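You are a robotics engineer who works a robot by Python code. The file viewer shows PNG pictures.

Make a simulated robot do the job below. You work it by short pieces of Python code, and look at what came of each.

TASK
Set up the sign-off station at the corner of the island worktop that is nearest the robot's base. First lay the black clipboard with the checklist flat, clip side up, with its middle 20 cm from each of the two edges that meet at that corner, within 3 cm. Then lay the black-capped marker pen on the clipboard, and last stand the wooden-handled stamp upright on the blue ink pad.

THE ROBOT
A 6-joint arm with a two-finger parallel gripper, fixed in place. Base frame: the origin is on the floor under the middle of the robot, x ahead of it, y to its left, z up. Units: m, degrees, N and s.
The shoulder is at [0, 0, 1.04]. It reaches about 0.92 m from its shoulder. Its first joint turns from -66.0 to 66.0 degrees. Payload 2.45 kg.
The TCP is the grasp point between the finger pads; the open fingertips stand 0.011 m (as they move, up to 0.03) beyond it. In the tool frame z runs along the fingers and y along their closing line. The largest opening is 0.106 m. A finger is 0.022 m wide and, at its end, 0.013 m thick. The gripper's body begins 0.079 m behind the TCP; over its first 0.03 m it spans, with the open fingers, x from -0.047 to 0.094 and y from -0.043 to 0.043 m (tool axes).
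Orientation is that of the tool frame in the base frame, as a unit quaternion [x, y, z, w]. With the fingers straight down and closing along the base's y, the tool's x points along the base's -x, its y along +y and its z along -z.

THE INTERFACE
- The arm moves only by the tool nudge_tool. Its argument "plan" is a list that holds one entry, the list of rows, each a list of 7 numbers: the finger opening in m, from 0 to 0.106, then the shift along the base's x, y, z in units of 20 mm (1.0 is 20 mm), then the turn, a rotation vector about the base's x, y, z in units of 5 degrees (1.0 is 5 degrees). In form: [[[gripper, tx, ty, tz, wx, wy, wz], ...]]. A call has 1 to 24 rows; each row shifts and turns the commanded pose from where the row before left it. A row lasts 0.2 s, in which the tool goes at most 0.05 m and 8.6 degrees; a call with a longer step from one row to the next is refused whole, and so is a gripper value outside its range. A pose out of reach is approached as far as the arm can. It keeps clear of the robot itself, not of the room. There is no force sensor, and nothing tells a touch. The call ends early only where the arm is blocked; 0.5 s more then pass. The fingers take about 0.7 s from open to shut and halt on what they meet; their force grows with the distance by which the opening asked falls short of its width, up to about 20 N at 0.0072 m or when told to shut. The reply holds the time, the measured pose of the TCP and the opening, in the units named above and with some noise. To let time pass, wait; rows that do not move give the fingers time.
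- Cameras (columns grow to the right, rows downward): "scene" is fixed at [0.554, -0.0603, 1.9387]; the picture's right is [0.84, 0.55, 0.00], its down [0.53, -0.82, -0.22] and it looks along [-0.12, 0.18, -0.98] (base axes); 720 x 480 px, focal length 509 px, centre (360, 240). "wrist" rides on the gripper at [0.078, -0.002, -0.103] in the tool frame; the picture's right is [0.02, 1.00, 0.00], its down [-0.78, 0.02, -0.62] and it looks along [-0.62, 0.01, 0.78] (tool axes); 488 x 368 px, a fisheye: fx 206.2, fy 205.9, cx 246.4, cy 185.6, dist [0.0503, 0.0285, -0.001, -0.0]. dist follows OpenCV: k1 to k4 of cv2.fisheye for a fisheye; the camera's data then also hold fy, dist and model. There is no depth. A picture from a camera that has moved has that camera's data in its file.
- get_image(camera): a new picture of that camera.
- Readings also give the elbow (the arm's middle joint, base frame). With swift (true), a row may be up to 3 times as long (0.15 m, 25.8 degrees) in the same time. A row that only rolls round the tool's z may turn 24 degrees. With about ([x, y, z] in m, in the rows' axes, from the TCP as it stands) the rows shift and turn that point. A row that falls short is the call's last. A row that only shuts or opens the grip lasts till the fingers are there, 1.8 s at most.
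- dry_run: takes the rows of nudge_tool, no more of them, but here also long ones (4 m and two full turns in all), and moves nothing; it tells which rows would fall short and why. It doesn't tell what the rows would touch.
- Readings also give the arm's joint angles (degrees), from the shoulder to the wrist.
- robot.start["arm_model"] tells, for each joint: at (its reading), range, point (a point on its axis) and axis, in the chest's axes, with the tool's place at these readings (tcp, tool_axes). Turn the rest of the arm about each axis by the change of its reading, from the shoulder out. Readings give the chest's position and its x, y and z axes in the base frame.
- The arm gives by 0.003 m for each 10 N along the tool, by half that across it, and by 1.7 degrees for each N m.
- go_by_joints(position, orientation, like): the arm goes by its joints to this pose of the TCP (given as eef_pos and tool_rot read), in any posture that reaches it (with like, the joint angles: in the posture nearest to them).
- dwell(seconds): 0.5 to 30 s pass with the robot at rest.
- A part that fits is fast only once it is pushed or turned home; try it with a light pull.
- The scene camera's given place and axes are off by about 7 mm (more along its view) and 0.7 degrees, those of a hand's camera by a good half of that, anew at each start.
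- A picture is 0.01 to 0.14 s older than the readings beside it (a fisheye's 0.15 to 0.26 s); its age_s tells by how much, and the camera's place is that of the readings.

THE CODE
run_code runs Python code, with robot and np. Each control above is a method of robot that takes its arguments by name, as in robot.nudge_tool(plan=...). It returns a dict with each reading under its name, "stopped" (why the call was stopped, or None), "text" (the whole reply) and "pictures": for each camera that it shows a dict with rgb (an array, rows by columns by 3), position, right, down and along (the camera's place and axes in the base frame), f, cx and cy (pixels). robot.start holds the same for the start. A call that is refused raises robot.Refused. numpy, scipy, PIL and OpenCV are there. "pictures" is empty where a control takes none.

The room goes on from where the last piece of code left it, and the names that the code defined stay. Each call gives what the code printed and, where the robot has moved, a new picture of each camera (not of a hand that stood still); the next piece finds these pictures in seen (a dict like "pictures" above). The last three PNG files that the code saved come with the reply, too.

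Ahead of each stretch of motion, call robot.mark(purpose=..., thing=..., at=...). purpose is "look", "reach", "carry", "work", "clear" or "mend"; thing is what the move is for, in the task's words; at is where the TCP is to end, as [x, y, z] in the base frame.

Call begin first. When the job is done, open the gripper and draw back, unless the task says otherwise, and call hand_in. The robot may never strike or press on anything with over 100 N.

Request:
begin()

```text
The code runs in /workdir/runs/start0.
t: 0.0
eef_pos: [0.2479, 0.2985, 1.2192]
tool_rot: [0.001, 1.0, 0.0, 0.0]
opening: 0.1062
joint angles: [-50.2, 2.9, 0.0, 70.9, 0.0, 90.0, 50.2]
elbow: [0.0119, 0.0144, 1.3523]
chest position: [0.0002, 0.0005, 1.0394]
chest axes: [[1.0, 0.0, 0.0], [0.0, 1.0, 0.0], [0.0, 0.0, 1.0]]
at 0 s; pictures: scene, wrist
```

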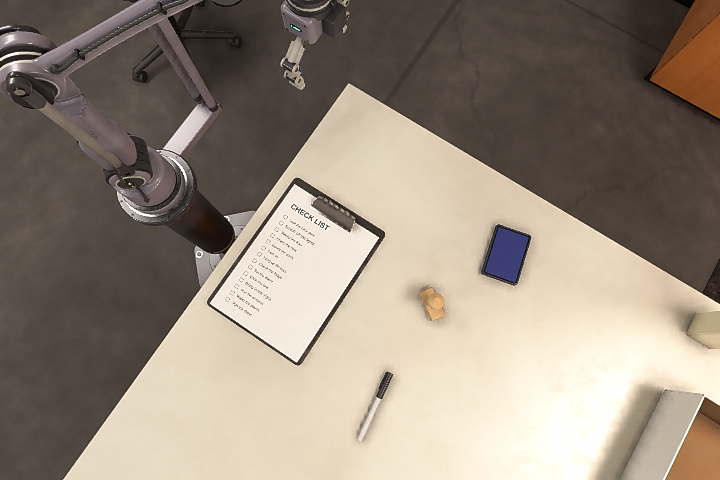

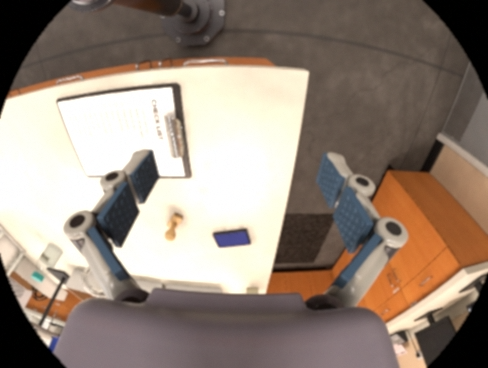

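```python
from PIL import Image
import cv2, json
s=robot.start
print(s.keys())
for k,v in s.items():
    if k!='pictures': print(k,v)
for c,p in s['pictures'].items():
    print(c,{k:v for k,v in p.items() if k!='rgb'})
im=Image.fromarray(s['pictures']['scene']['rgb'])
im.resize((1440,960),Image.LANCZOS).save('s0.png')
im=Image.fromarray(s['pictures']['wrist']['rgb'])
im.resize((1464,1104),Image.LANCZOS).save('w0.png')
```

```text
dict_keys(['stopped', 'text', 't', 'eef_pos', 'tool_rot', 'opening', 'joint angles', 'elbow', 'chest position', 'chest axes', 'pictures', 'arm_model'])
stopped None
text t: 0.0
eef_pos: [0.2479, 0.2985, 1.2192]
tool_rot: [0.001, 1.0, 0.0, 0.0]
opening: 0.1062
joint angles: [-50.2, 2.9, 0.0, 70.9, 0.0, 90.0, 50.2]
elbow: [0.0119, 0.0144, 1.3523]
chest position: [0.0002, 0.0005, 1.0394]
chest axes: [[1.0, 0.0, 0.0], [0.0, 1.0, 0.0], [0.0, 0.0, 1.0]]
t 0.0
eef_pos [0.2479, 0.2985, 1.2192]
tool_rot [0.001, 1.0, 0.0, 0.0]
opening 0.1062
joint angles [-50.2, 2.9, 0.0, 70.9, 0.0, 90.0, 50.2]
elbow [0.0119, 0.0144, 1.3523]
chest position [0.0002, 0.0005, 1.0394]
chest axes [[1.0, 0.0, 0.0], [0.0, 1.0, 0.0], [0.0, 0.0, 1.0]]
arm_model {'at': [-50.17, 2.91, 0.0, 70.88, 0.0, 89.99, 50.17], 'range': [[-64.0, 64.0], [-52.0, 84.0], [0.0, 0.0], [28.0, 167.0], [-164.0, 164.0], [-115.0, 115.0], [-172.0, 172.0]], 'point': [[0.0, 0.0, -0.115], [0.0, 0.0, 0.0], [0.003, 0.0036, 0.0935], [0.0101, 0.0122, 0.3116], [0.1844, 0.2211, 0.4059], [0.2485, 0.2979, 0.4059], [0.2485, 0.298, 0.3419]], 'axis': [[0.0, 0.0, -1.0], [0.0, 0.0, 0.0], [0.0, 0.0, 0.0], [0.0, 0.0, 0.0], [0.6405, 0.768, 0.0], [-0.768, 0.6405, 0.0], [0.0001, 0.0, -1.0]], 'slides': [False, False, False, False, False, False, False], 'tcp': [0.2485, 0.298, 0.1799], 'tool_axes': [[-1.0, 0.0, -0.0001], [0.0,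 1.0, 0.0], [0.0001, 0.0, -1.0]]}
scene {'position': array([ 0.554 , -0.0603,  1.9387]), 'right': array([0.8377, 0.5461, 0.    ]), 'down': array([ 0.5331, -0.8177, -0.2174]), 'along': array([-0.1187,  0.1821, -0.9761]), 'f': 509.1, 'cx': 360.0, 'cy': 240.0, 'age_s': 0.064}
wrist {'position': array([0.1707, 0.2956, 1.3228]), 'right': array([-0.0221,  0.9998, -0.001 ]), 'down': array([0.7839, 0.0179, 0.6207]), 'along': array([ 0.6205,  0.0129, -0.784 ]), 'f': 206.2, 'cx': 246.4, 'cy': 185.6, 'fy': 205.9, 'dist': array([ 0.0503,  0.0285, -0.001 , -0.    ]), 'model': 'fisheye', 'age_s': 0.198}
at 0 s; pictures: s0.png, w0.png
```

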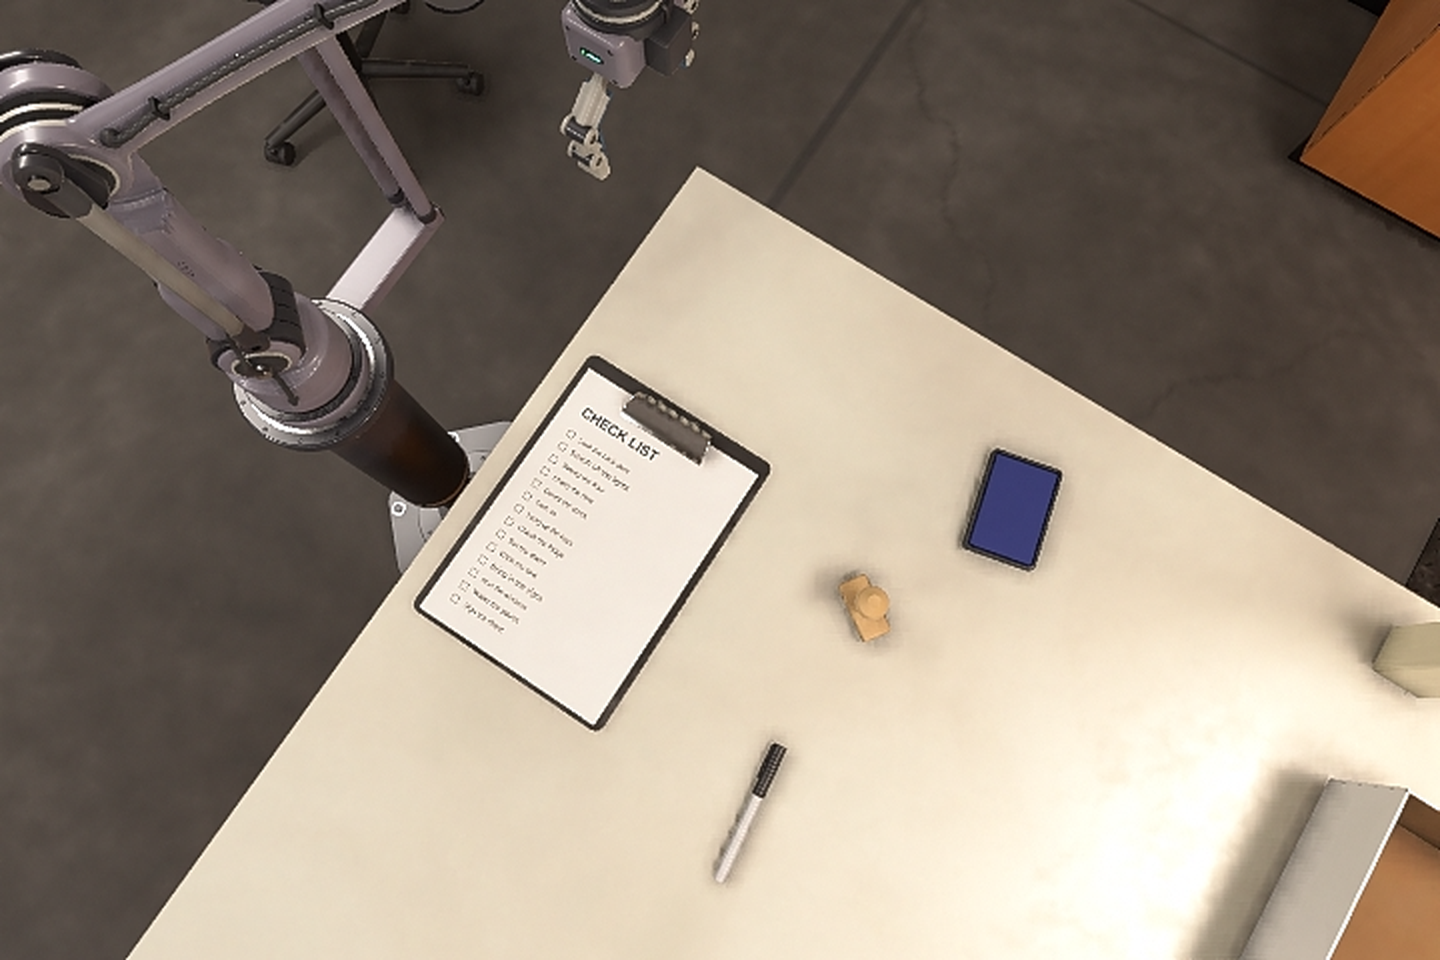

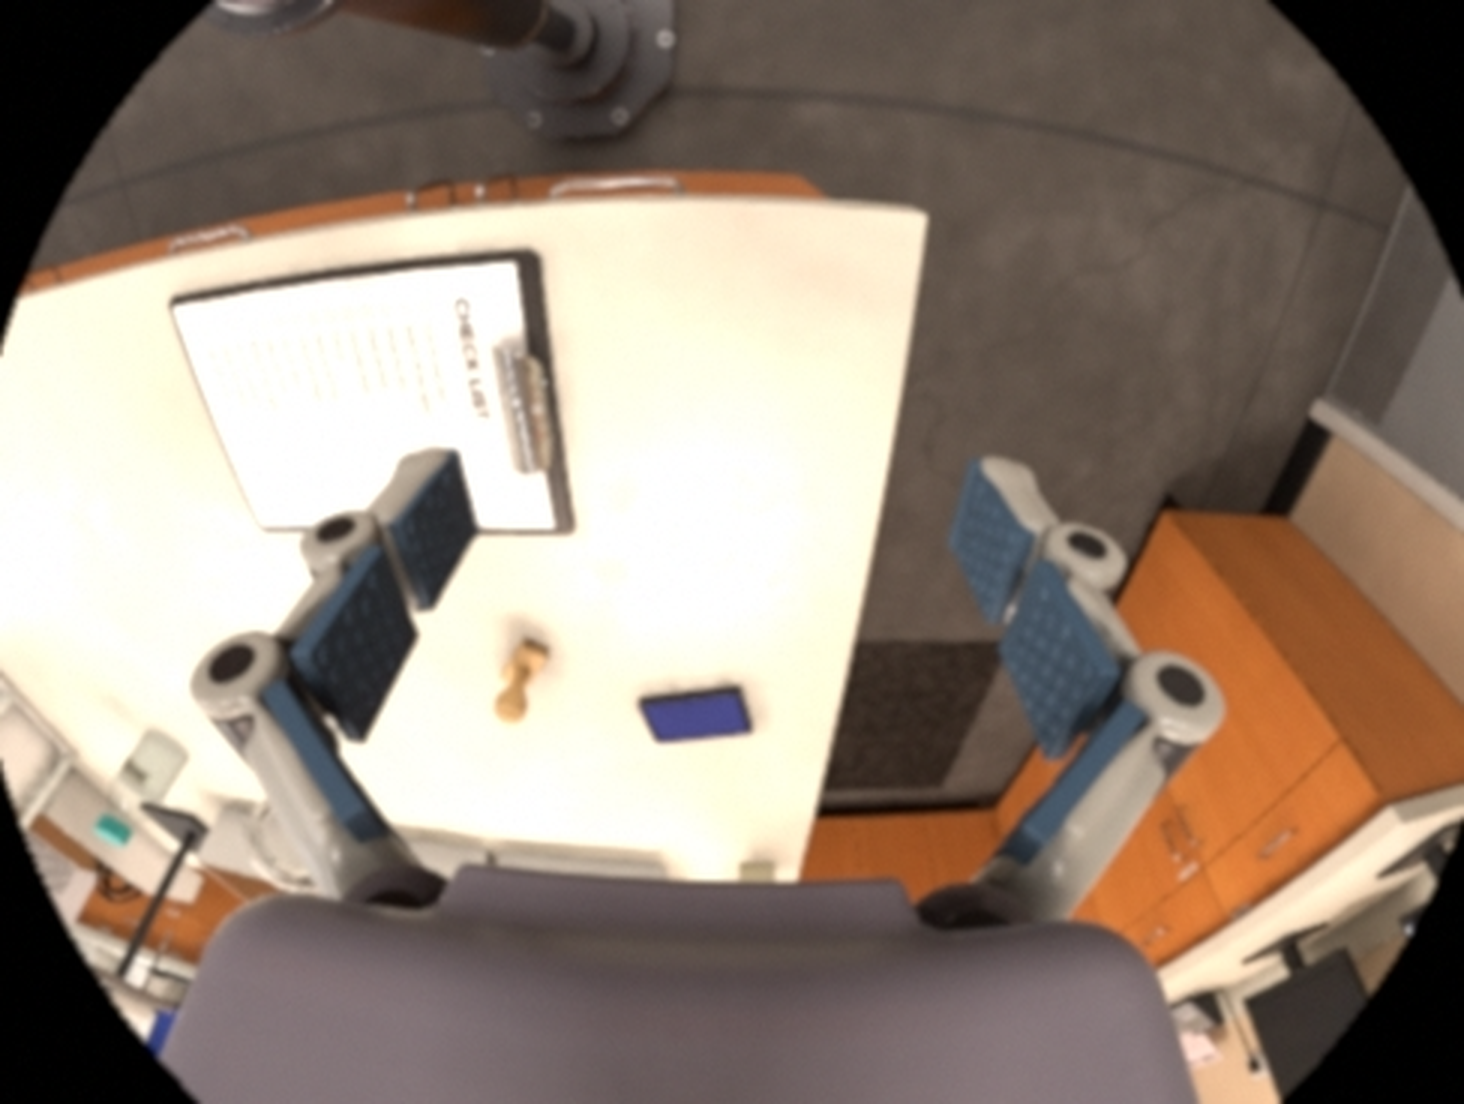

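```python
from scipy.spatial.transform import Rotation as R
def ray(p,u,v):
    if p.get('model')=='fisheye':
        K=np.array([[p['f'],0,p['cx']],[0,p['fy'],p['cy']],[0,0,1]])
        xd=(u-p['cx'])/p['f']; yd=(v-p['cy'])/p['fy']
        td=np.hypot(xd,yd); k=p['dist']; t=td
        for _ in range(30):
            f=t*(1+k[0]*t**2+k[1]*t**4+k[2]*t**6+k[3]*t**8)-td
            df=1+3*k[0]*t**2+5*k[1]*t**4+7*k[2]*t**6+9*k[3]*t**8
            t-=f/df
        c=np.array([np.sin(t)*xd/max(td,1e-9),np.sin(t)*yd/max(td,1e-9),np.cos(t)])
    else:
        c=np.array([(u-p['cx'])/p['f'],(v-p['cy'])/p['f'],1.])
    d=c[0]*np.array(p['right'])+c[1]*np.array(p['down'])+c[2]*np.array(p['along'])
    return np.array(p['position']),d/np.linalg.norm(d)
def proj(p,X):
    d=np.array(X)-p['position']
    c=np.array([d@p['right'],d@p['down'],d@p['along']])
    if p.get('model')=='fisheye':
        r=np.hypot(c[0],c[1]); t=np.arctan2(r,c[2]); k=p['dist']
        td=t*(1+k[0]*t**2+k[1]*t**4+k[2]*t**6+k[3]*t**8)
        return np.array([p['cx']+p['f']*td*c[0]/r,p['cy']+p['fy']*td*c[1]/r])
    return np.array([p['cx']+p['f']*c[0]/c[2],p['cy']+p['f']*c[1]/c[2]])
def onz(p,u,v,z):
    o,d=ray(p,u,v); return o+d*(z-o[2])/d[2]
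def tri(rays):
    A=np.zeros((3,3));b=np.zeros(3)
    for o,d in rays:
        M=np.eye(3)-np.outer(d,d);A+=M;b+=M@o
    X=np.linalg.solve(A,b)
    return X,[np.linalg.norm(np.cross(X-o,d)) for o,d in rays]
S0=s['pictures']['scene'];W0=s['pictures']['wrist']
def crop(p,box,k,name):
    im=Image.fromarray(p['rgb']).crop(box)
    im.resize((im.width*k,im.height*k),Image.BICUBIC).save(name)
pairs={'corner':((697,167),(927,213)),'cbTL':((592,353),(538,250)),'cbTR':((773,466),(576,533)),'cbBL':((412,607),(169,298)),
'padA':((994,448),(742,686)),'padB':((1065,472),(753,733)),'padC':((1033,572),(657,742)),'padD':((960,546),(638,697)),'knob':((873,602),(510,708))}
for k,(a,b) in pairs.items():
    X,e=tri([ray(S0,a[0]/2-.25,a[1]/2-.25),ray(W0,b[0]/3-1/3,b[1]/3-1/3)])
    print(k,X.round(4),np.round(e,4))
crop(S0,(270,160,400,260),8,'a.png');crop(S0,(400,210,550,340),8,'b.png');crop(W0,(140,70,220,190),9,'c.png')
```

```text
corner [0.2129 0.415  0.9126] [0.0001 0.0001]
cbTL [0.2412 0.1693 0.9234] [0.0017 0.0017]
cbTR [0.466  0.1695 0.9228] [0.0023 0.0023]
cbBL [ 0.241  -0.1476  0.9223] [0.0028 0.0028]
padA [0.6468 0.3087 0.9273] [0.0014 0.0014]
padB [0.7187 0.3229 0.9336] [0.0022 0.0022]
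padC [0.7418 0.2176 0.9319] [0.0015 0.0015]
padD [0.6687 0.2025 0.9268] [0.0009 0.0009]
knob [0.6194 0.0953 0.9874] [0.0027 0.0027]
at 0 s; pictures: a.png, b.png, c.png
```

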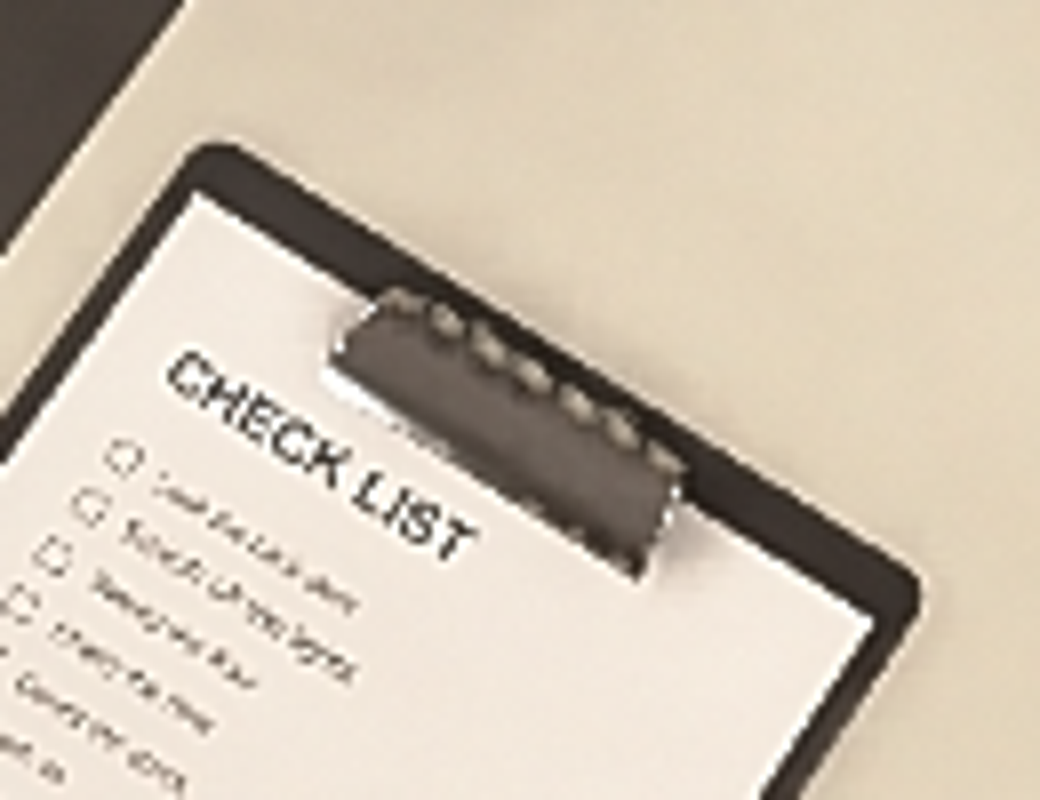

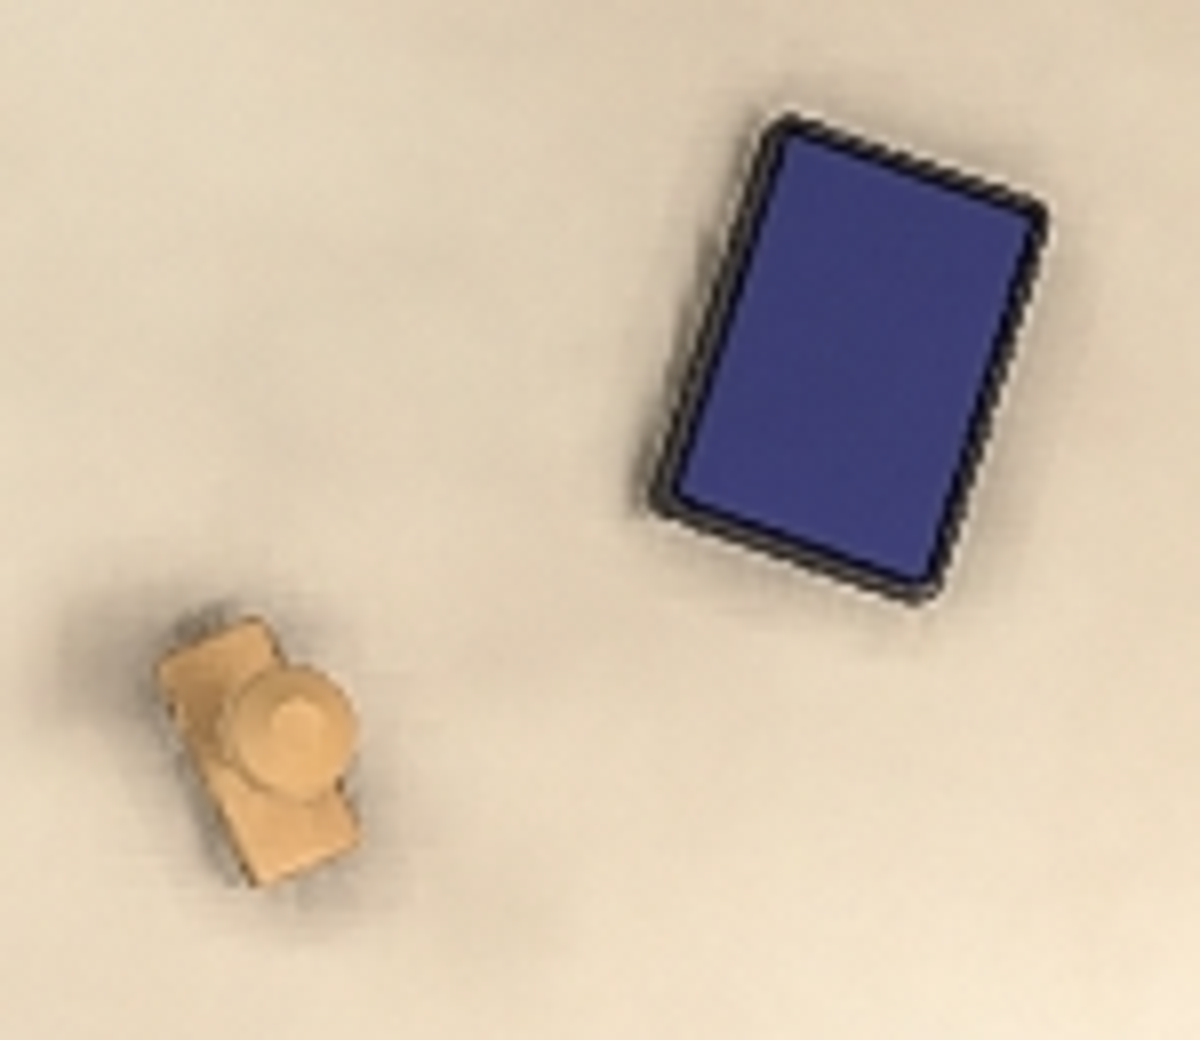

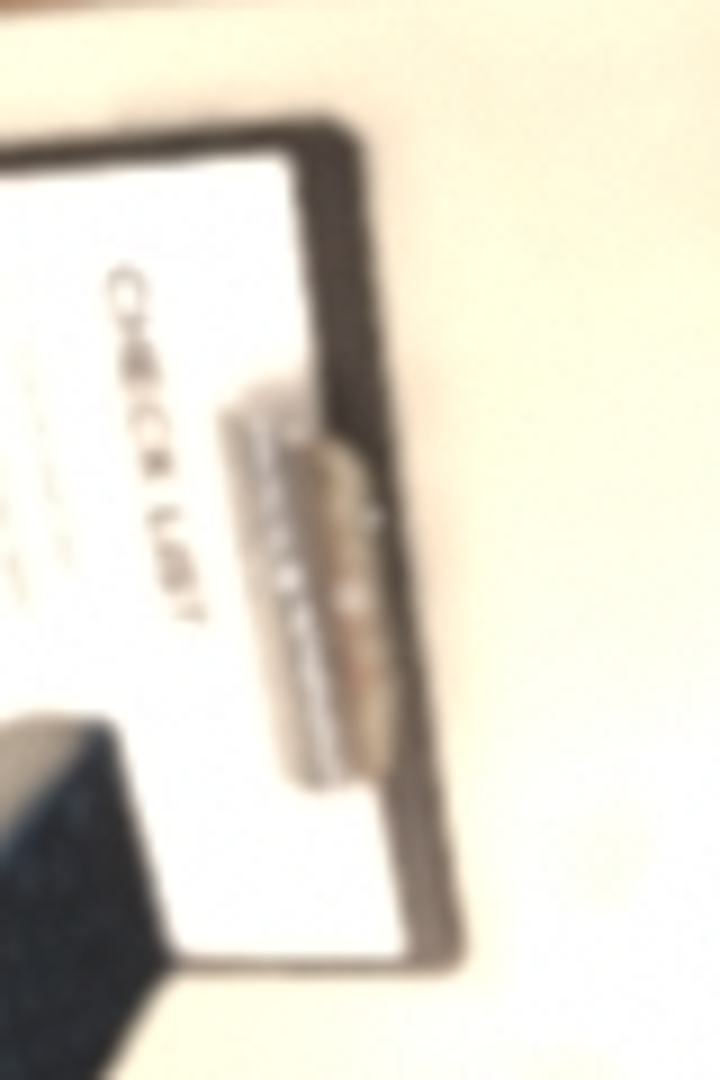

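```python
def cp(box,k,u,v): return (box[0]+(u+.5)/k-.5, box[1]+(v+.5)/k-.5)
for n,(u,v) in {'FL':(325,365),'FR':(640,580),'BL':(385,290),'BR':(685,470)}.items():
    print(n,onz(S0,*cp((270,160),8,u,v),0.93).round(4))
for n,(u,v) in {'e1':(697,167),'e1b':(400,580),'e1c':(127,959),'e2':(1000,345),'e2b':(1438,603),'TL':(592,353),'TR':(773,466),'BL':(412,607),'BR':(597,732),'cap':(779,745),'capend':(760,795),'tail':(719,881)}.items():
    print(n,onz(S0,u/2-.25,v/2-.25,0.92).round(4))
def toolframe(r):
    return np.array(r['eef_pos']),R.from_quat(r['tool_rot'])
def tool_pt(p,r,u,v,y):
    P,Q=toolframe(r);o,d=ray(p,u,v);o=Q.inv().apply(o-P);d=Q.inv().apply(d)
    return o+d*(y-o[1])/d[1]
crop(W0,(50,130,180,260),8,'a.png');crop(W0,(300,130,430,260),8,'b.png');crop(S0,(260,0,360,100),9,'c.png')
for (u,v,y) in [(458,452,-.053),(477,530,-.053),(427,608,-.053),(385,528,-.053),(975,462,.053),(950,540,.053),(995,620,.053),(1035,540,.053)]:
    print(u,v,tool_pt(W0,s,u/3-1/3,v/3-1/3,y).round(4))
```

```text
FL [0.3052 0.1334 0.93  ]
FR [0.4045 0.1301 0.93  ]
BL [0.3068 0.1586 0.93  ]
BR [0.3982 0.1606 0.93  ]
e1 [0.2154 0.4117 0.92  ]
e1b [ 0.2166 -0.1315  0.92  ]
e1c [ 0.2172 -0.552   0.92  ]
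e2 [0.5974 0.4138 0.92  ]
e2b [1.0985 0.4159 0.92  ]
TL [0.2414 0.1711 0.92  ]
TR [0.467 0.172 0.92 ]
BL [ 0.243  -0.1466  0.92  ]
BR [ 0.4663 -0.1455  0.92  ]
cap [ 0.621  -0.0593  0.92  ]
capend [ 0.6306 -0.1084  0.92  ]
tail [ 0.6401 -0.195   0.92  ]
458 452 [ 0.0261 -0.053  -0.0098]
477 530 [ 0.009  -0.053  -0.0103]
427 608 [ 0.011  -0.053  -0.0349]
385 528 [ 0.0293 -0.053  -0.0377]
975 462 [0.011  0.053  0.0177]
950 540 [-0.0134  0.053   0.02  ]
995 620 [-0.0092  0.053  -0.014 ]
1035 540 [ 0.0145  0.053  -0.0174]
at 0 s; pictures: a.png, b.png, c.png
```

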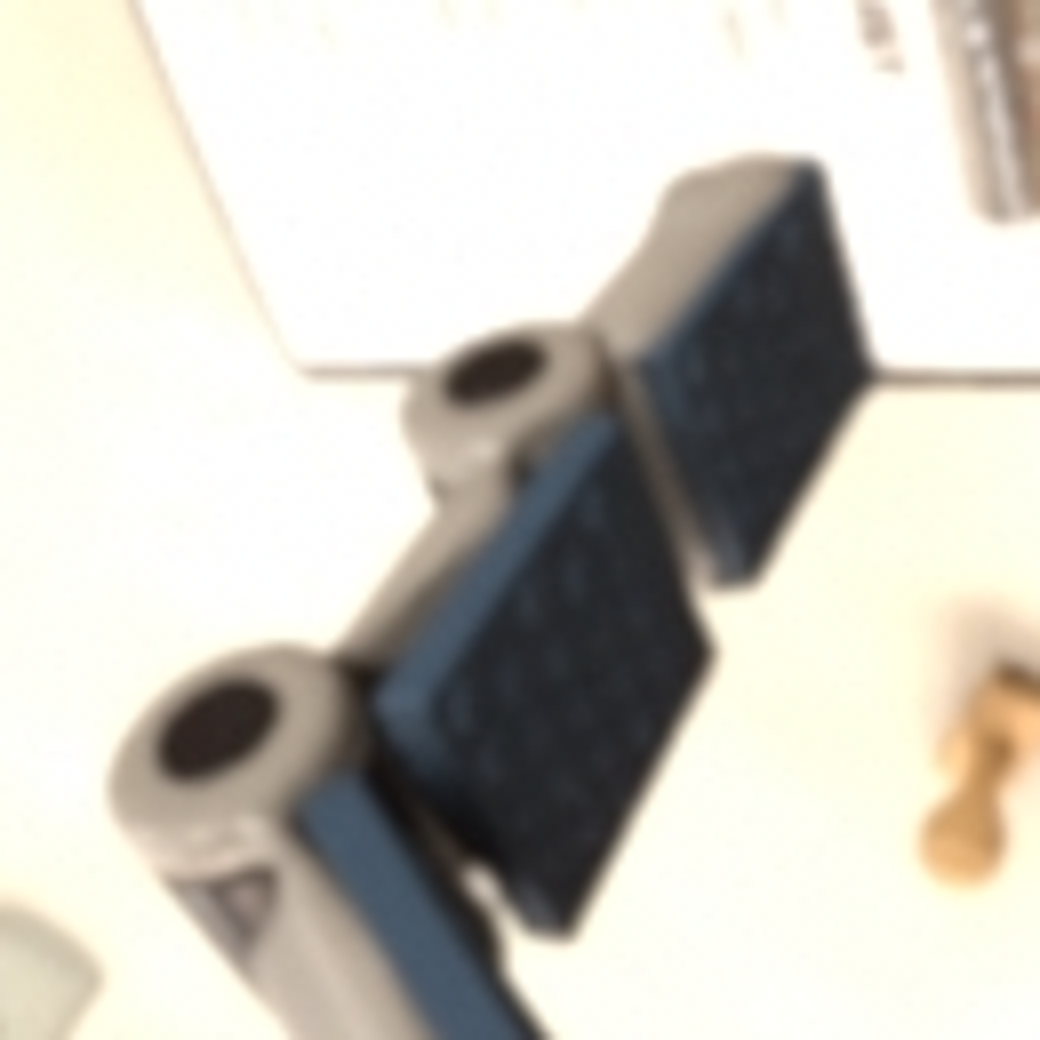

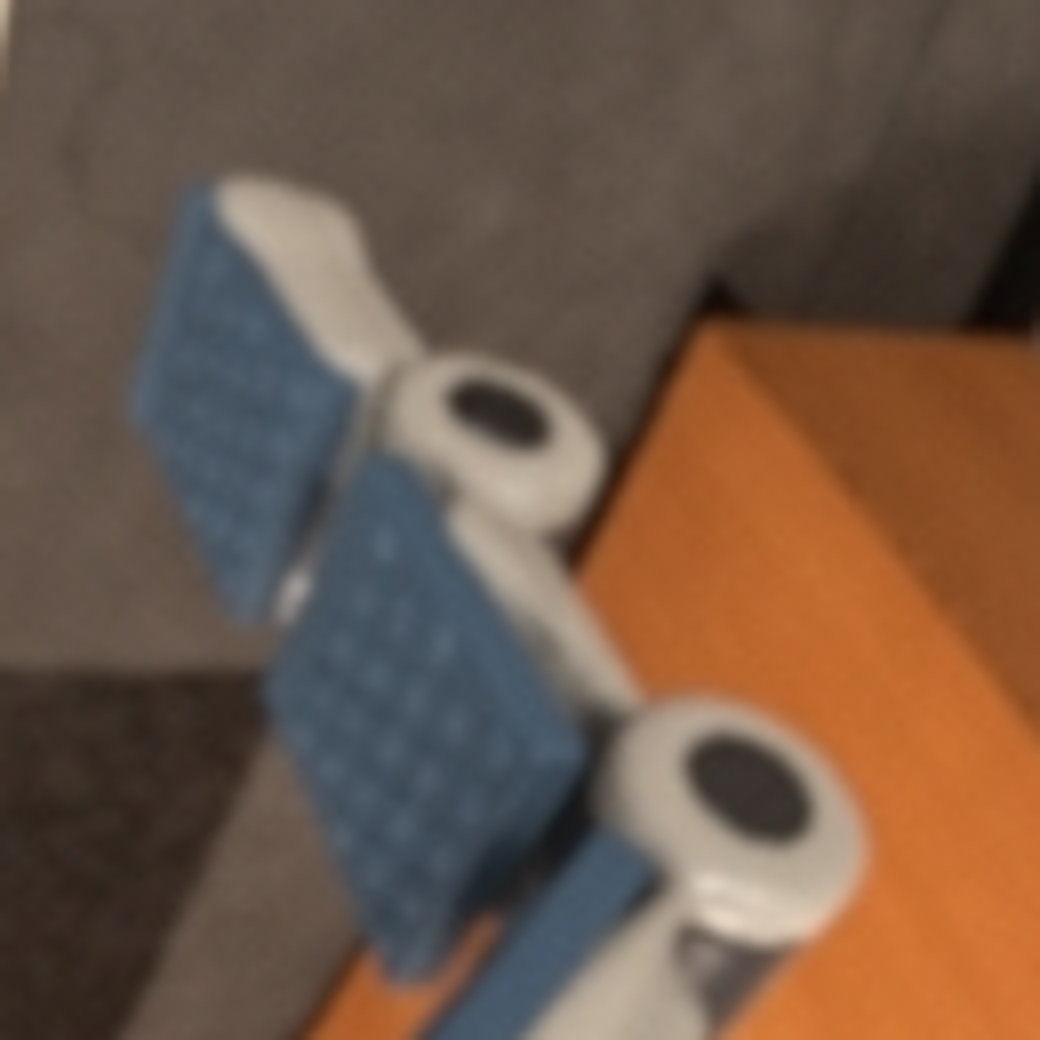

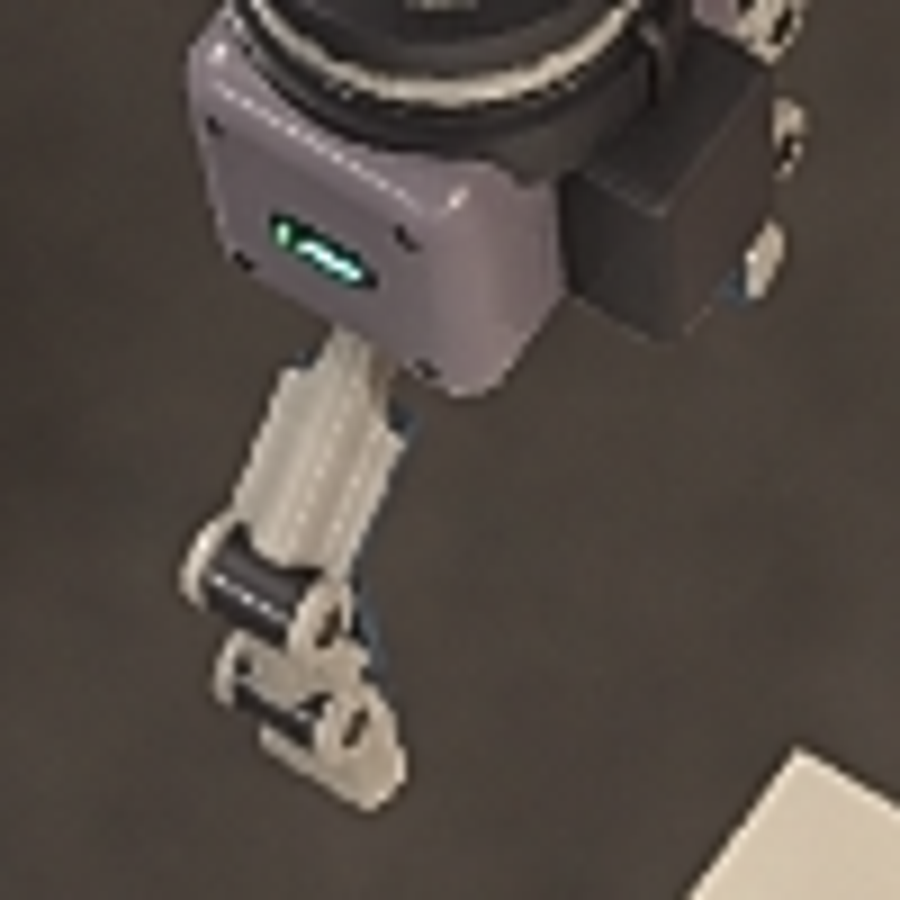

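```python
Q0=R.from_quat([0,1,0,0])
def ori(yaw): return R.from_euler('z',yaw,degrees=True)*Q0
cmd={'p':np.array([0.2485,0.298,1.2193]),'q':Q0,'g':0.106}
views=[(W0,s)]
def rows_for(way,g=None,q=None,v=0.17,w=30,hold=0,gspan=(0,1),qspan=(0,1),nmin=2,rnd=0.04):
    # smooth path through way points (corners rounded), eased in time
    pts=[cmd['p']]+[np.array(x,float) for x in way]
    path=[pts[0]]
    for i in range(1,len(pts)-1):
        a,b,c=pts[i-1],pts[i],pts[i+1]
        r=min(rnd,np.linalg.norm(b-a)*.5,np.linalg.norm(c-b)*.5)
        A=b+(a-b)/np.linalg.norm(a-b)*r;C=b+(c-b)/np.linalg.norm(c-b)*r
        for t in np.linspace(0,1,12): path.append((1-t)**2*A+2*t*(1-t)*b+t*t*C)
    path.append(pts[-1]);path=np.array(path)
    L=np.r_[0,np.cumsum(np.linalg.norm(np.diff(path,axis=0),axis=1))]
    q=cmd['q'] if q is None else q; g=cmd['g'] if g is None else g
    rv=(q*cmd['q'].inv()).as_rotvec()
    n=max(nmin,int(np.ceil(1.5*L[-1]/(v*.2))),int(np.ceil(1.5*np.degrees(np.linalg.norm(rv))/(w*.2)/(qspan[1]-qspan[0]))))
    sm=lambda t:(lambda t:t*t*(3-2*t))(np.clip(t,0,1))
    rows=[];pp=pts[0];fq=0
    for i in range(1,n+1):
        t=i/n;d=sm(t)*L[-1]
        p=np.array([np.interp(d,L,path[:,k]) for k in range(3)]) if L[-1]>0 else pts[0]
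        f=sm((t-qspan[0])/(qspan[1]-qspan[0]))
        gg=cmd['g']+(g-cmd['g'])*np.clip((t-gspan[0])/(gspan[1]-gspan[0]),0,1)
        rows.append([float(gg)]+list((p-pp)/.02)+list(np.degrees(rv)*(f-fq)/5));pp=p;fq=f
    rows+= [[float(g),0,0,0,0,0,0]]*hold
    return [[float(x) for x in r] for r in rows],pts[-1],q,g
def send(rows):
    r=robot.nudge_tool(plan=[rows])
    print({k:r[k] for k in ('stopped','t','eef_pos','tool_rot','opening','joint angles')})
    return r
def move(way,**k):
    rows,p,q,g=rows_for(way,**k)
    assert len(rows)<=24,len(rows)
    r=send(rows);cmd.update(p=p,q=q,g=g);print('rows',len(rows),'cmd',p.round(4));return r
def snap(k=3,name='w.png'):
    r=robot.get_image(camera='wrist');p=r['pictures']['wrist']
    Image.fromarray(p['rgb']).resize((488*k,368*k),Image.BICUBIC).save(name)
    return p,r
robot.mark(purpose='reach',thing='black clipboard',at=[0.353,0.146,0.95])
r=move([[0.353,0.146,1.01]],g=0.055,v=0.2)
W1,r1=snap()
print(r1.keys())
```

```text
{'stopped': None, 't': 2.6, 'eef_pos': [0.3529, 0.1453, 1.0082], 'tool_rot': [-0.001, 1.0, 0.001, 0.0], 'opening': 0.0548, 'joint angles': [-22.3, 3.4, 0.0, 113.8, 0.2, 89.9, 22.2]}
rows 11 cmd [0.353 0.146 1.01 ]
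dict_keys(['stopped', 'text', 'taken', 'pictures'])
at 3 s; pictures: scene, wrist, w.png
```

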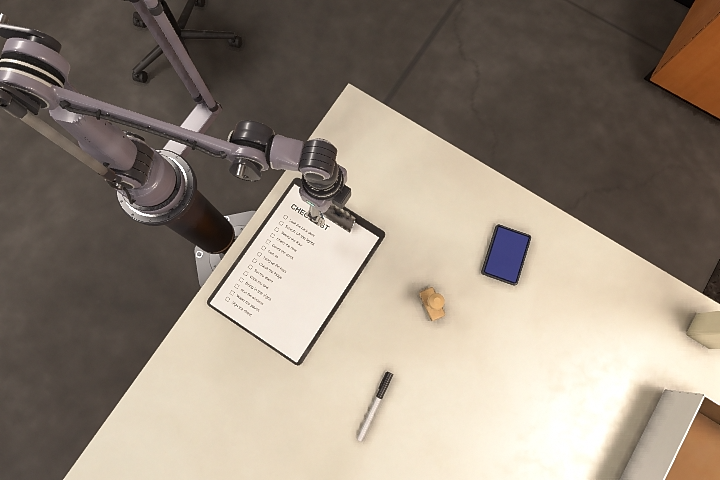

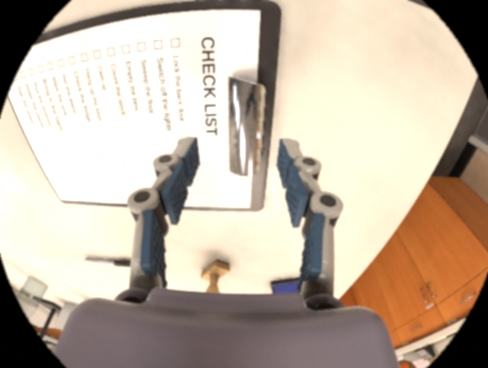

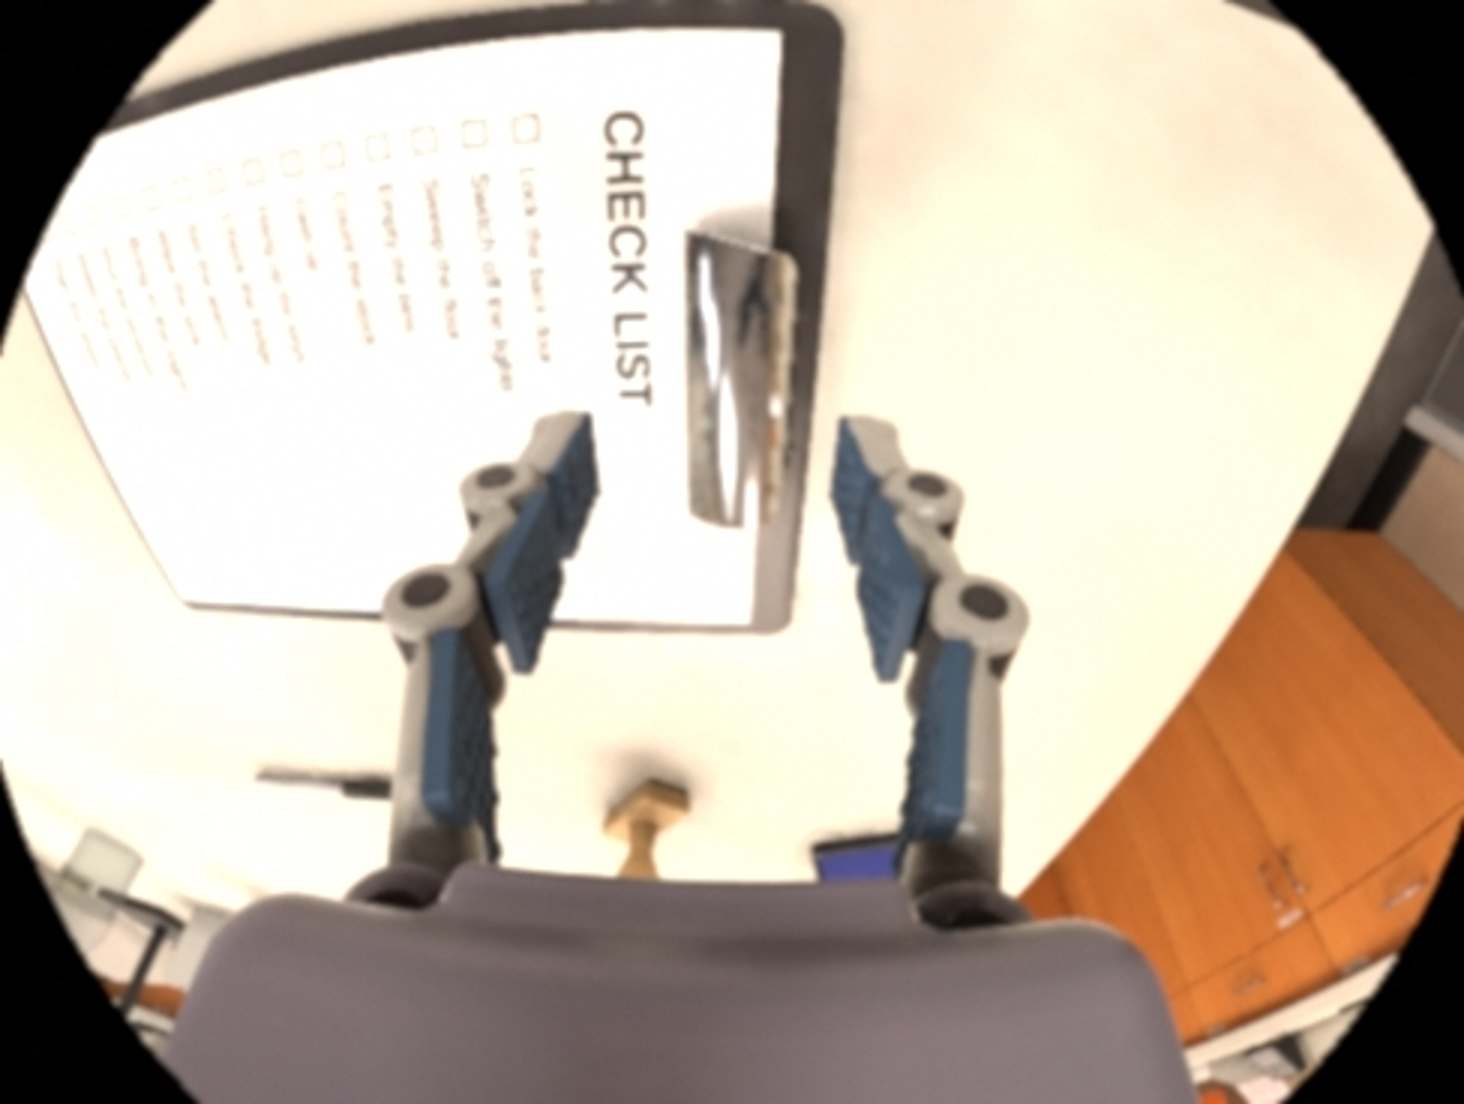

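```python
r1=r
crop(W1,(170,0,300,130),8,'a.png');crop(W1,(170,110,300,230),8,'b.png');crop(W1,(120,120,360,290),5,'c.png')
print({k:v for k,v in W1.items() if k!='rgb'})
```

```text
{'position': array([0.2757, 0.1426, 1.1128]), 'right': array([-0.0226,  0.9997,  0.0053]), 'down': array([0.7829, 0.0145, 0.6219]), 'along': array([ 0.6217,  0.0182, -0.783 ]), 'f': 206.2, 'cx': 246.4, 'cy': 185.6, 'fy': 205.9, 'dist': array([ 0.0503,  0.0285, -0.001 , -0.    ]), 'model': 'fisheye', 'age_s': 0.191}
at 3 s; pictures: a.png, b.png, c.png
```

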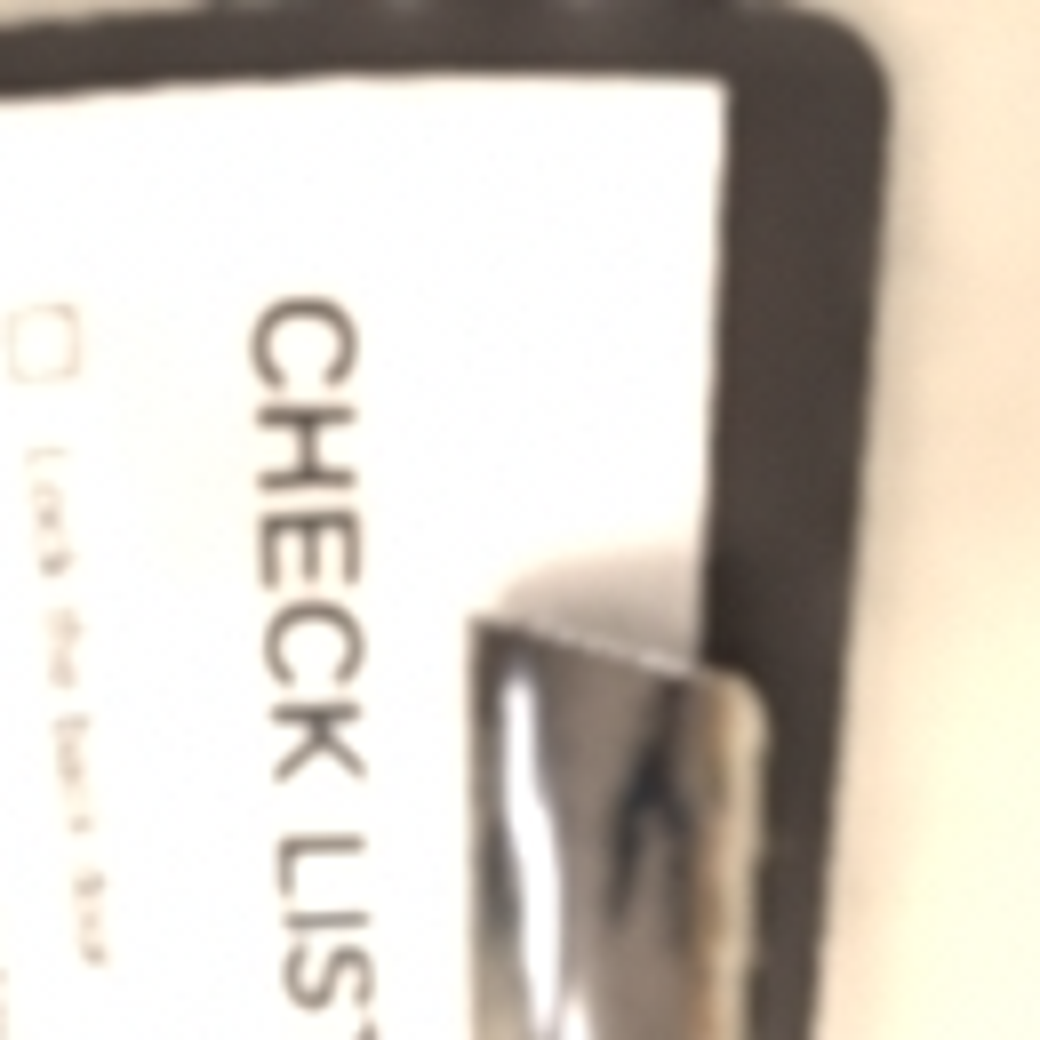

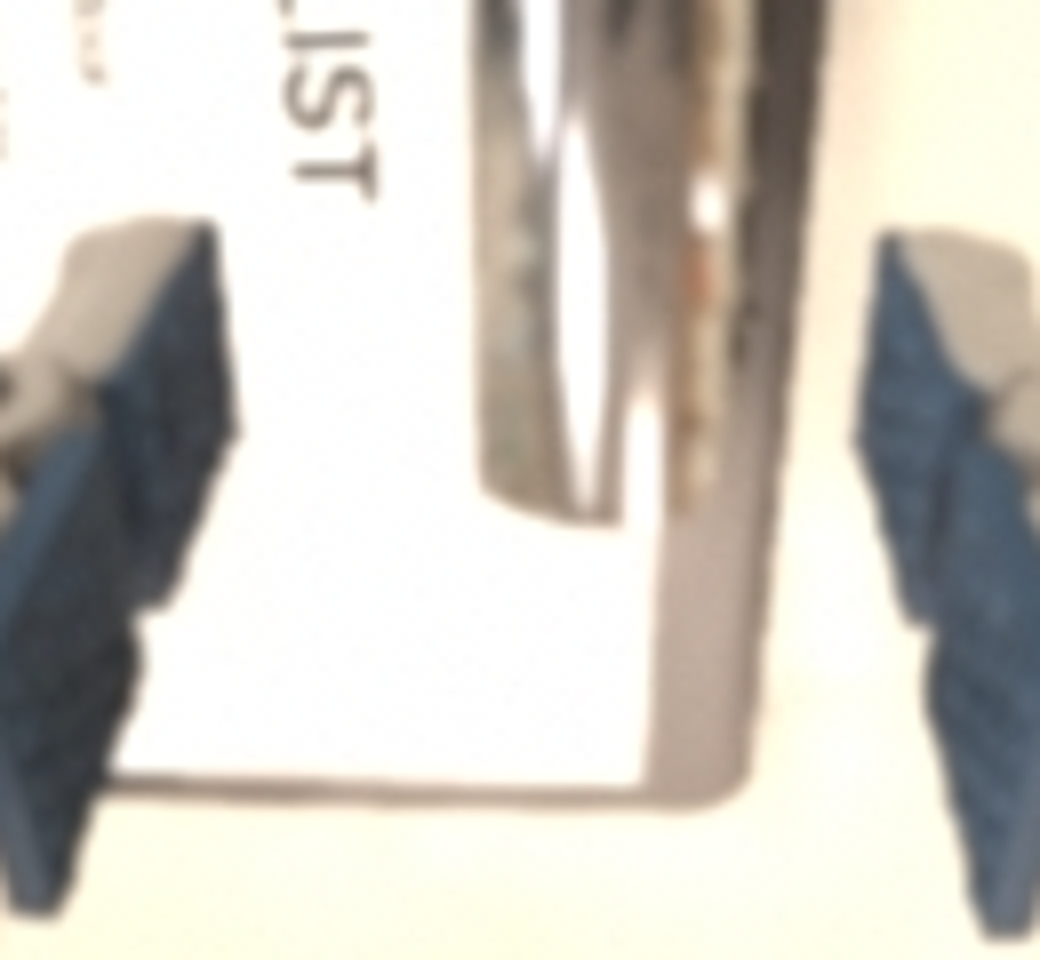

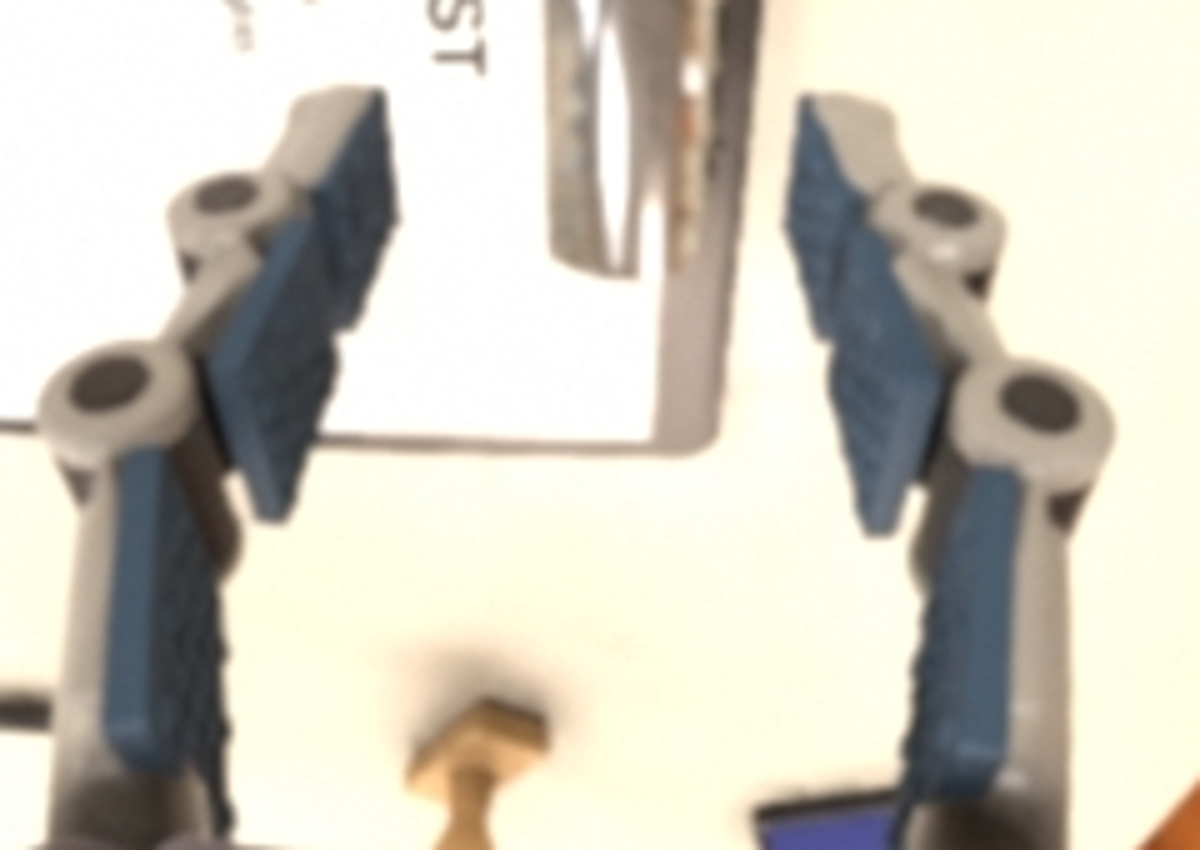

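```python
from scipy.optimize import least_squares
sa=lambda u,v:cp((270,160),8,u,v); wa=lambda u,v:cp((140,70),9,u,v)
w1a=lambda u,v:cp((170,0),8,u,v); w1b=lambda u,v:cp((170,110),8,u,v); w1c=lambda u,v:cp((120,120),5,u,v)
f2=lambda u,v:cp((0,0),2,u,v); f3=lambda u,v:cp((0,0),3,u,v)
V={'S0':(S0,None),'W0':(W0,s),'W1':(W1,r1)}
obs={'pTL':{'S0':sa(195,190),'W0':wa(290,153),'W1':w1a(727,80)},
'pTR':{'S0':sa(876,622),'W0':wa(408,955),'W1':w1b(645,787)},
'C':{'S0':sa(190,376),'W0':wa(127,285),'W1':w1a(305,342)},
'T':{'S0':sa(470,540),'W0':wa(200,612),'W1':w1b(370,180)},
'box1':{'S0':sa(124,457),'W1':w1a(44,343)},
'pBR':{'S0':f2(594,724),'W0':f3(263,527),'W1':f3(188,602)},
'pBL':{'S0':f2(420,605),'W0':f3(173,303)},
'corner':{'S0':f2(697,167),'W0':f3(927,213)},
'clFL':{'S0':sa(327,362),'W0':wa(222,412),'W1':w1a(472,617)},
'clFR':{'S0':sa(641,582),'W0':wa(293,782),'W1':w1b(482,488)},
'clBL':{'S0':sa(388,288),'W0':wa(350,445),'W1':w1a(745,685)},
'padD':{'S0':cp((400,210),8,678,492),'W0':f3(644,706),'W1':f3(817,854)},
'knob':{'S0':cp((400,210),8,290,732),'W0':f3(510,707)},
}
planar=['pTL','pTR','C','T','box1','pBR','pBL']
a0=lambda u,v:cp((50,130),8,u,v); b0=lambda u,v:cp((300,130),8,u,v)
tips={'W0':(0.1062,[a0(820,160),a0(878,378),b0(190,188),b0(132,405)]),'W1':(0.0548,[w1b(215,222),w1b(241,432),w1b(880,235),w1b(855,442)])}
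sym=[('W0',a0(495,375),b0(500,412)),('W0',a0(217,730),b0(748,787)),('W1',w1c(227,193),w1c(945,207)),('W1',w1c(109,382),w1c(1040,403)),('W1',f3(462,867),f3(903,882))]
def corr(p,d):
    A=np.array([p['right'],p['down'],p['along']]).T
    A2=A@R.from_rotvec(d[3:]).as_matrix()
    q=dict(p);q['position']=p['position']+A@d[:3];q['right'],q['down'],q['along']=A2.T;return q
def solve(verbose=True):
    names=list(obs);tn=list(tips)
    X0=[tri([ray(V[v][0],*uv) for v,uv in obs[n].items()])[0] for n in names]
    x0=np.r_[np.zeros(12),0.922,0.011,0,[0.02]*len(tn),np.tile([0.012,0.05,-0.03],len(sym)),np.ravel(X0)]
    def un(x):
        i=15;tz=x[i:i+len(tn)];i+=len(tn);sy=x[i:i+3*len(sym)].reshape(-1,3);i+=3*len(sym)
        return x[:6],x[6:12],x[12],x[13],x[14],tz,sy,x[i:].reshape(-1,3)
    def res(x,pr=False):
        dw,ds,zp,hw,ex,tz,sy,X=un(x)
        C={k:corr(p,ds if r is None else dw) for k,(p,r) in V.items()}
        o=[dw[:3]/.004,dw[3:]/np.radians(.4),ds[:3]/np.array([.006,.006,.01]),ds[3:]/np.radians(.6),[(hw-.011)/.001,ex/.001]]
        for n,P in zip(names,X):
            for v,uv in obs[n].items():
                e=proj(C[v],P)-uv;o.append(e/.6)
                if pr and np.abs(e).max()>1: print('res',n,v,e.round(1))
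            if n in planar:o.append([(P[2]-zp)/.0003])
        for v,z in zip(tn,tz):
            g,uvs=tips[v];P,Q=toolframe(V[v][1])
            for (sx,sy_),uv in zip([(1,-1),(-1,-1),(1,1),(-1,1)],uvs):
                e=proj(C[v],P+Q.apply([sx*hw,sy_*(g/2+ex),z]))-uv;o.append(e/.7)
                if pr and np.abs(e).max()>1: print('tipres',v,e.round(1))
            if g>.105:o.append([(z-.011)/.001])
        for (v,a,b),P_ in zip(sym,sy):
            P,Q=toolframe(V[v][1])
            o.append((proj(C[v],P+Q.apply(P_*[1,-1,1]))-a)/.7);o.append((proj(C[v],P+Q.apply(P_))-b)/.7)
            o.append([(P_[0]-.012)/(.004 if P_[2]>-.07 else .1)])
        return np.concatenate(o)
    so=least_squares(res,x0,loss='soft_l1',x_scale=0.01)
    dw,ds,zp,hw,ex,tz,sy,X=un(so.x);res(so.x,True)
    sd=np.sqrt(np.diag(np.linalg.inv(so.jac.T@so.jac)))
    print('dw',dw[:3].round(4),np.degrees(dw[3:]).round(2),'ds',ds[:3].round(4),np.degrees(ds[3:]).round(2))
    print('paper z',zp.round(4),sd[12].round(4),'hw',hw.round(4),'ex',ex.round(4),'tipz',dict(zip(tn,tz.round(4))),'cost',so.cost)
    print(sy.round(4))
    for n,P in zip(names,X):print(n,P.round(4))
    return dw,ds,dict(zip(names,X))
dw,ds,PT=solve()
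```

```text
res T S0 [-0.6 -1.1]
res clBL S0 [ 1.2 -0. ]
res clBL W0 [-2.1 -0.9]
tipres W0 [1.1 0.1]
dw [0.0064 0.0024 0.0081] [-0.14  0.18 -0.18] ds [ 0.0034 -0.     -0.0069] [-0.09  0.3   0.11]
paper z 0.9194 0.0029 hw 0.0107 ex 0.0008 tipz {'W0': np.float64(0.0109), 'W1': np.float64(0.0268)} cost 24.41058786706724
[[ 0.0147  0.0635 -0.0233]
 [ 0.0149  0.0642 -0.0543]
 [ 0.0088  0.0428  0.0021]
 [ 0.0093  0.0435 -0.0327]
 [ 0.0143  0.0209 -0.0778]]
pTL [0.2546 0.1605 0.9194]
pTR [0.4687 0.1599 0.9194]
C [0.2818 0.118  0.9194]
T [0.3659 0.1219 0.9193]
box1 [0.2802 0.0902 0.9194]
pBR [ 0.4688 -0.1385  0.9194]
pBL [ 0.254  -0.1382  0.9193]
corner [0.2201 0.4215 0.9101]
clFL [0.311  0.1365 0.925 ]
clFR [0.412  0.1355 0.9195]
clBL [0.3167 0.1649 0.9295]
padD [0.6855 0.2147 0.9268]
knob [0.63   0.1005 0.9796]
at 3 s; pictures: none, as the robot has not moved
```

```python
robot.mark(purpose='reach',thing='black clipboard',at=[0.362,0.151,0.95])
r2=move([[0.362,0.151,0.960]],g=0.046,v=0.1)
W2,_=snap()
crop(W2,(150,0,330,160),6,'a.png');crop(W2,(150,110,330,240),6,'b.png')
```

```text
{'stopped': None, 't': 4.1, 'eef_pos': [0.3608, 0.1506, 0.9602], 'tool_rot': [-0.001, 1.0, 0.001, 0.0], 'opening': 0.046, 'joint angles': [-22.5, 9.9, 0.0, 124.1, 0.2, 90.0, 22.4]}
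rows 4 cmd [0.362 0.151 0.96 ]
at 4 s; pictures: scene, wrist, w.png, a.png, b.png
```

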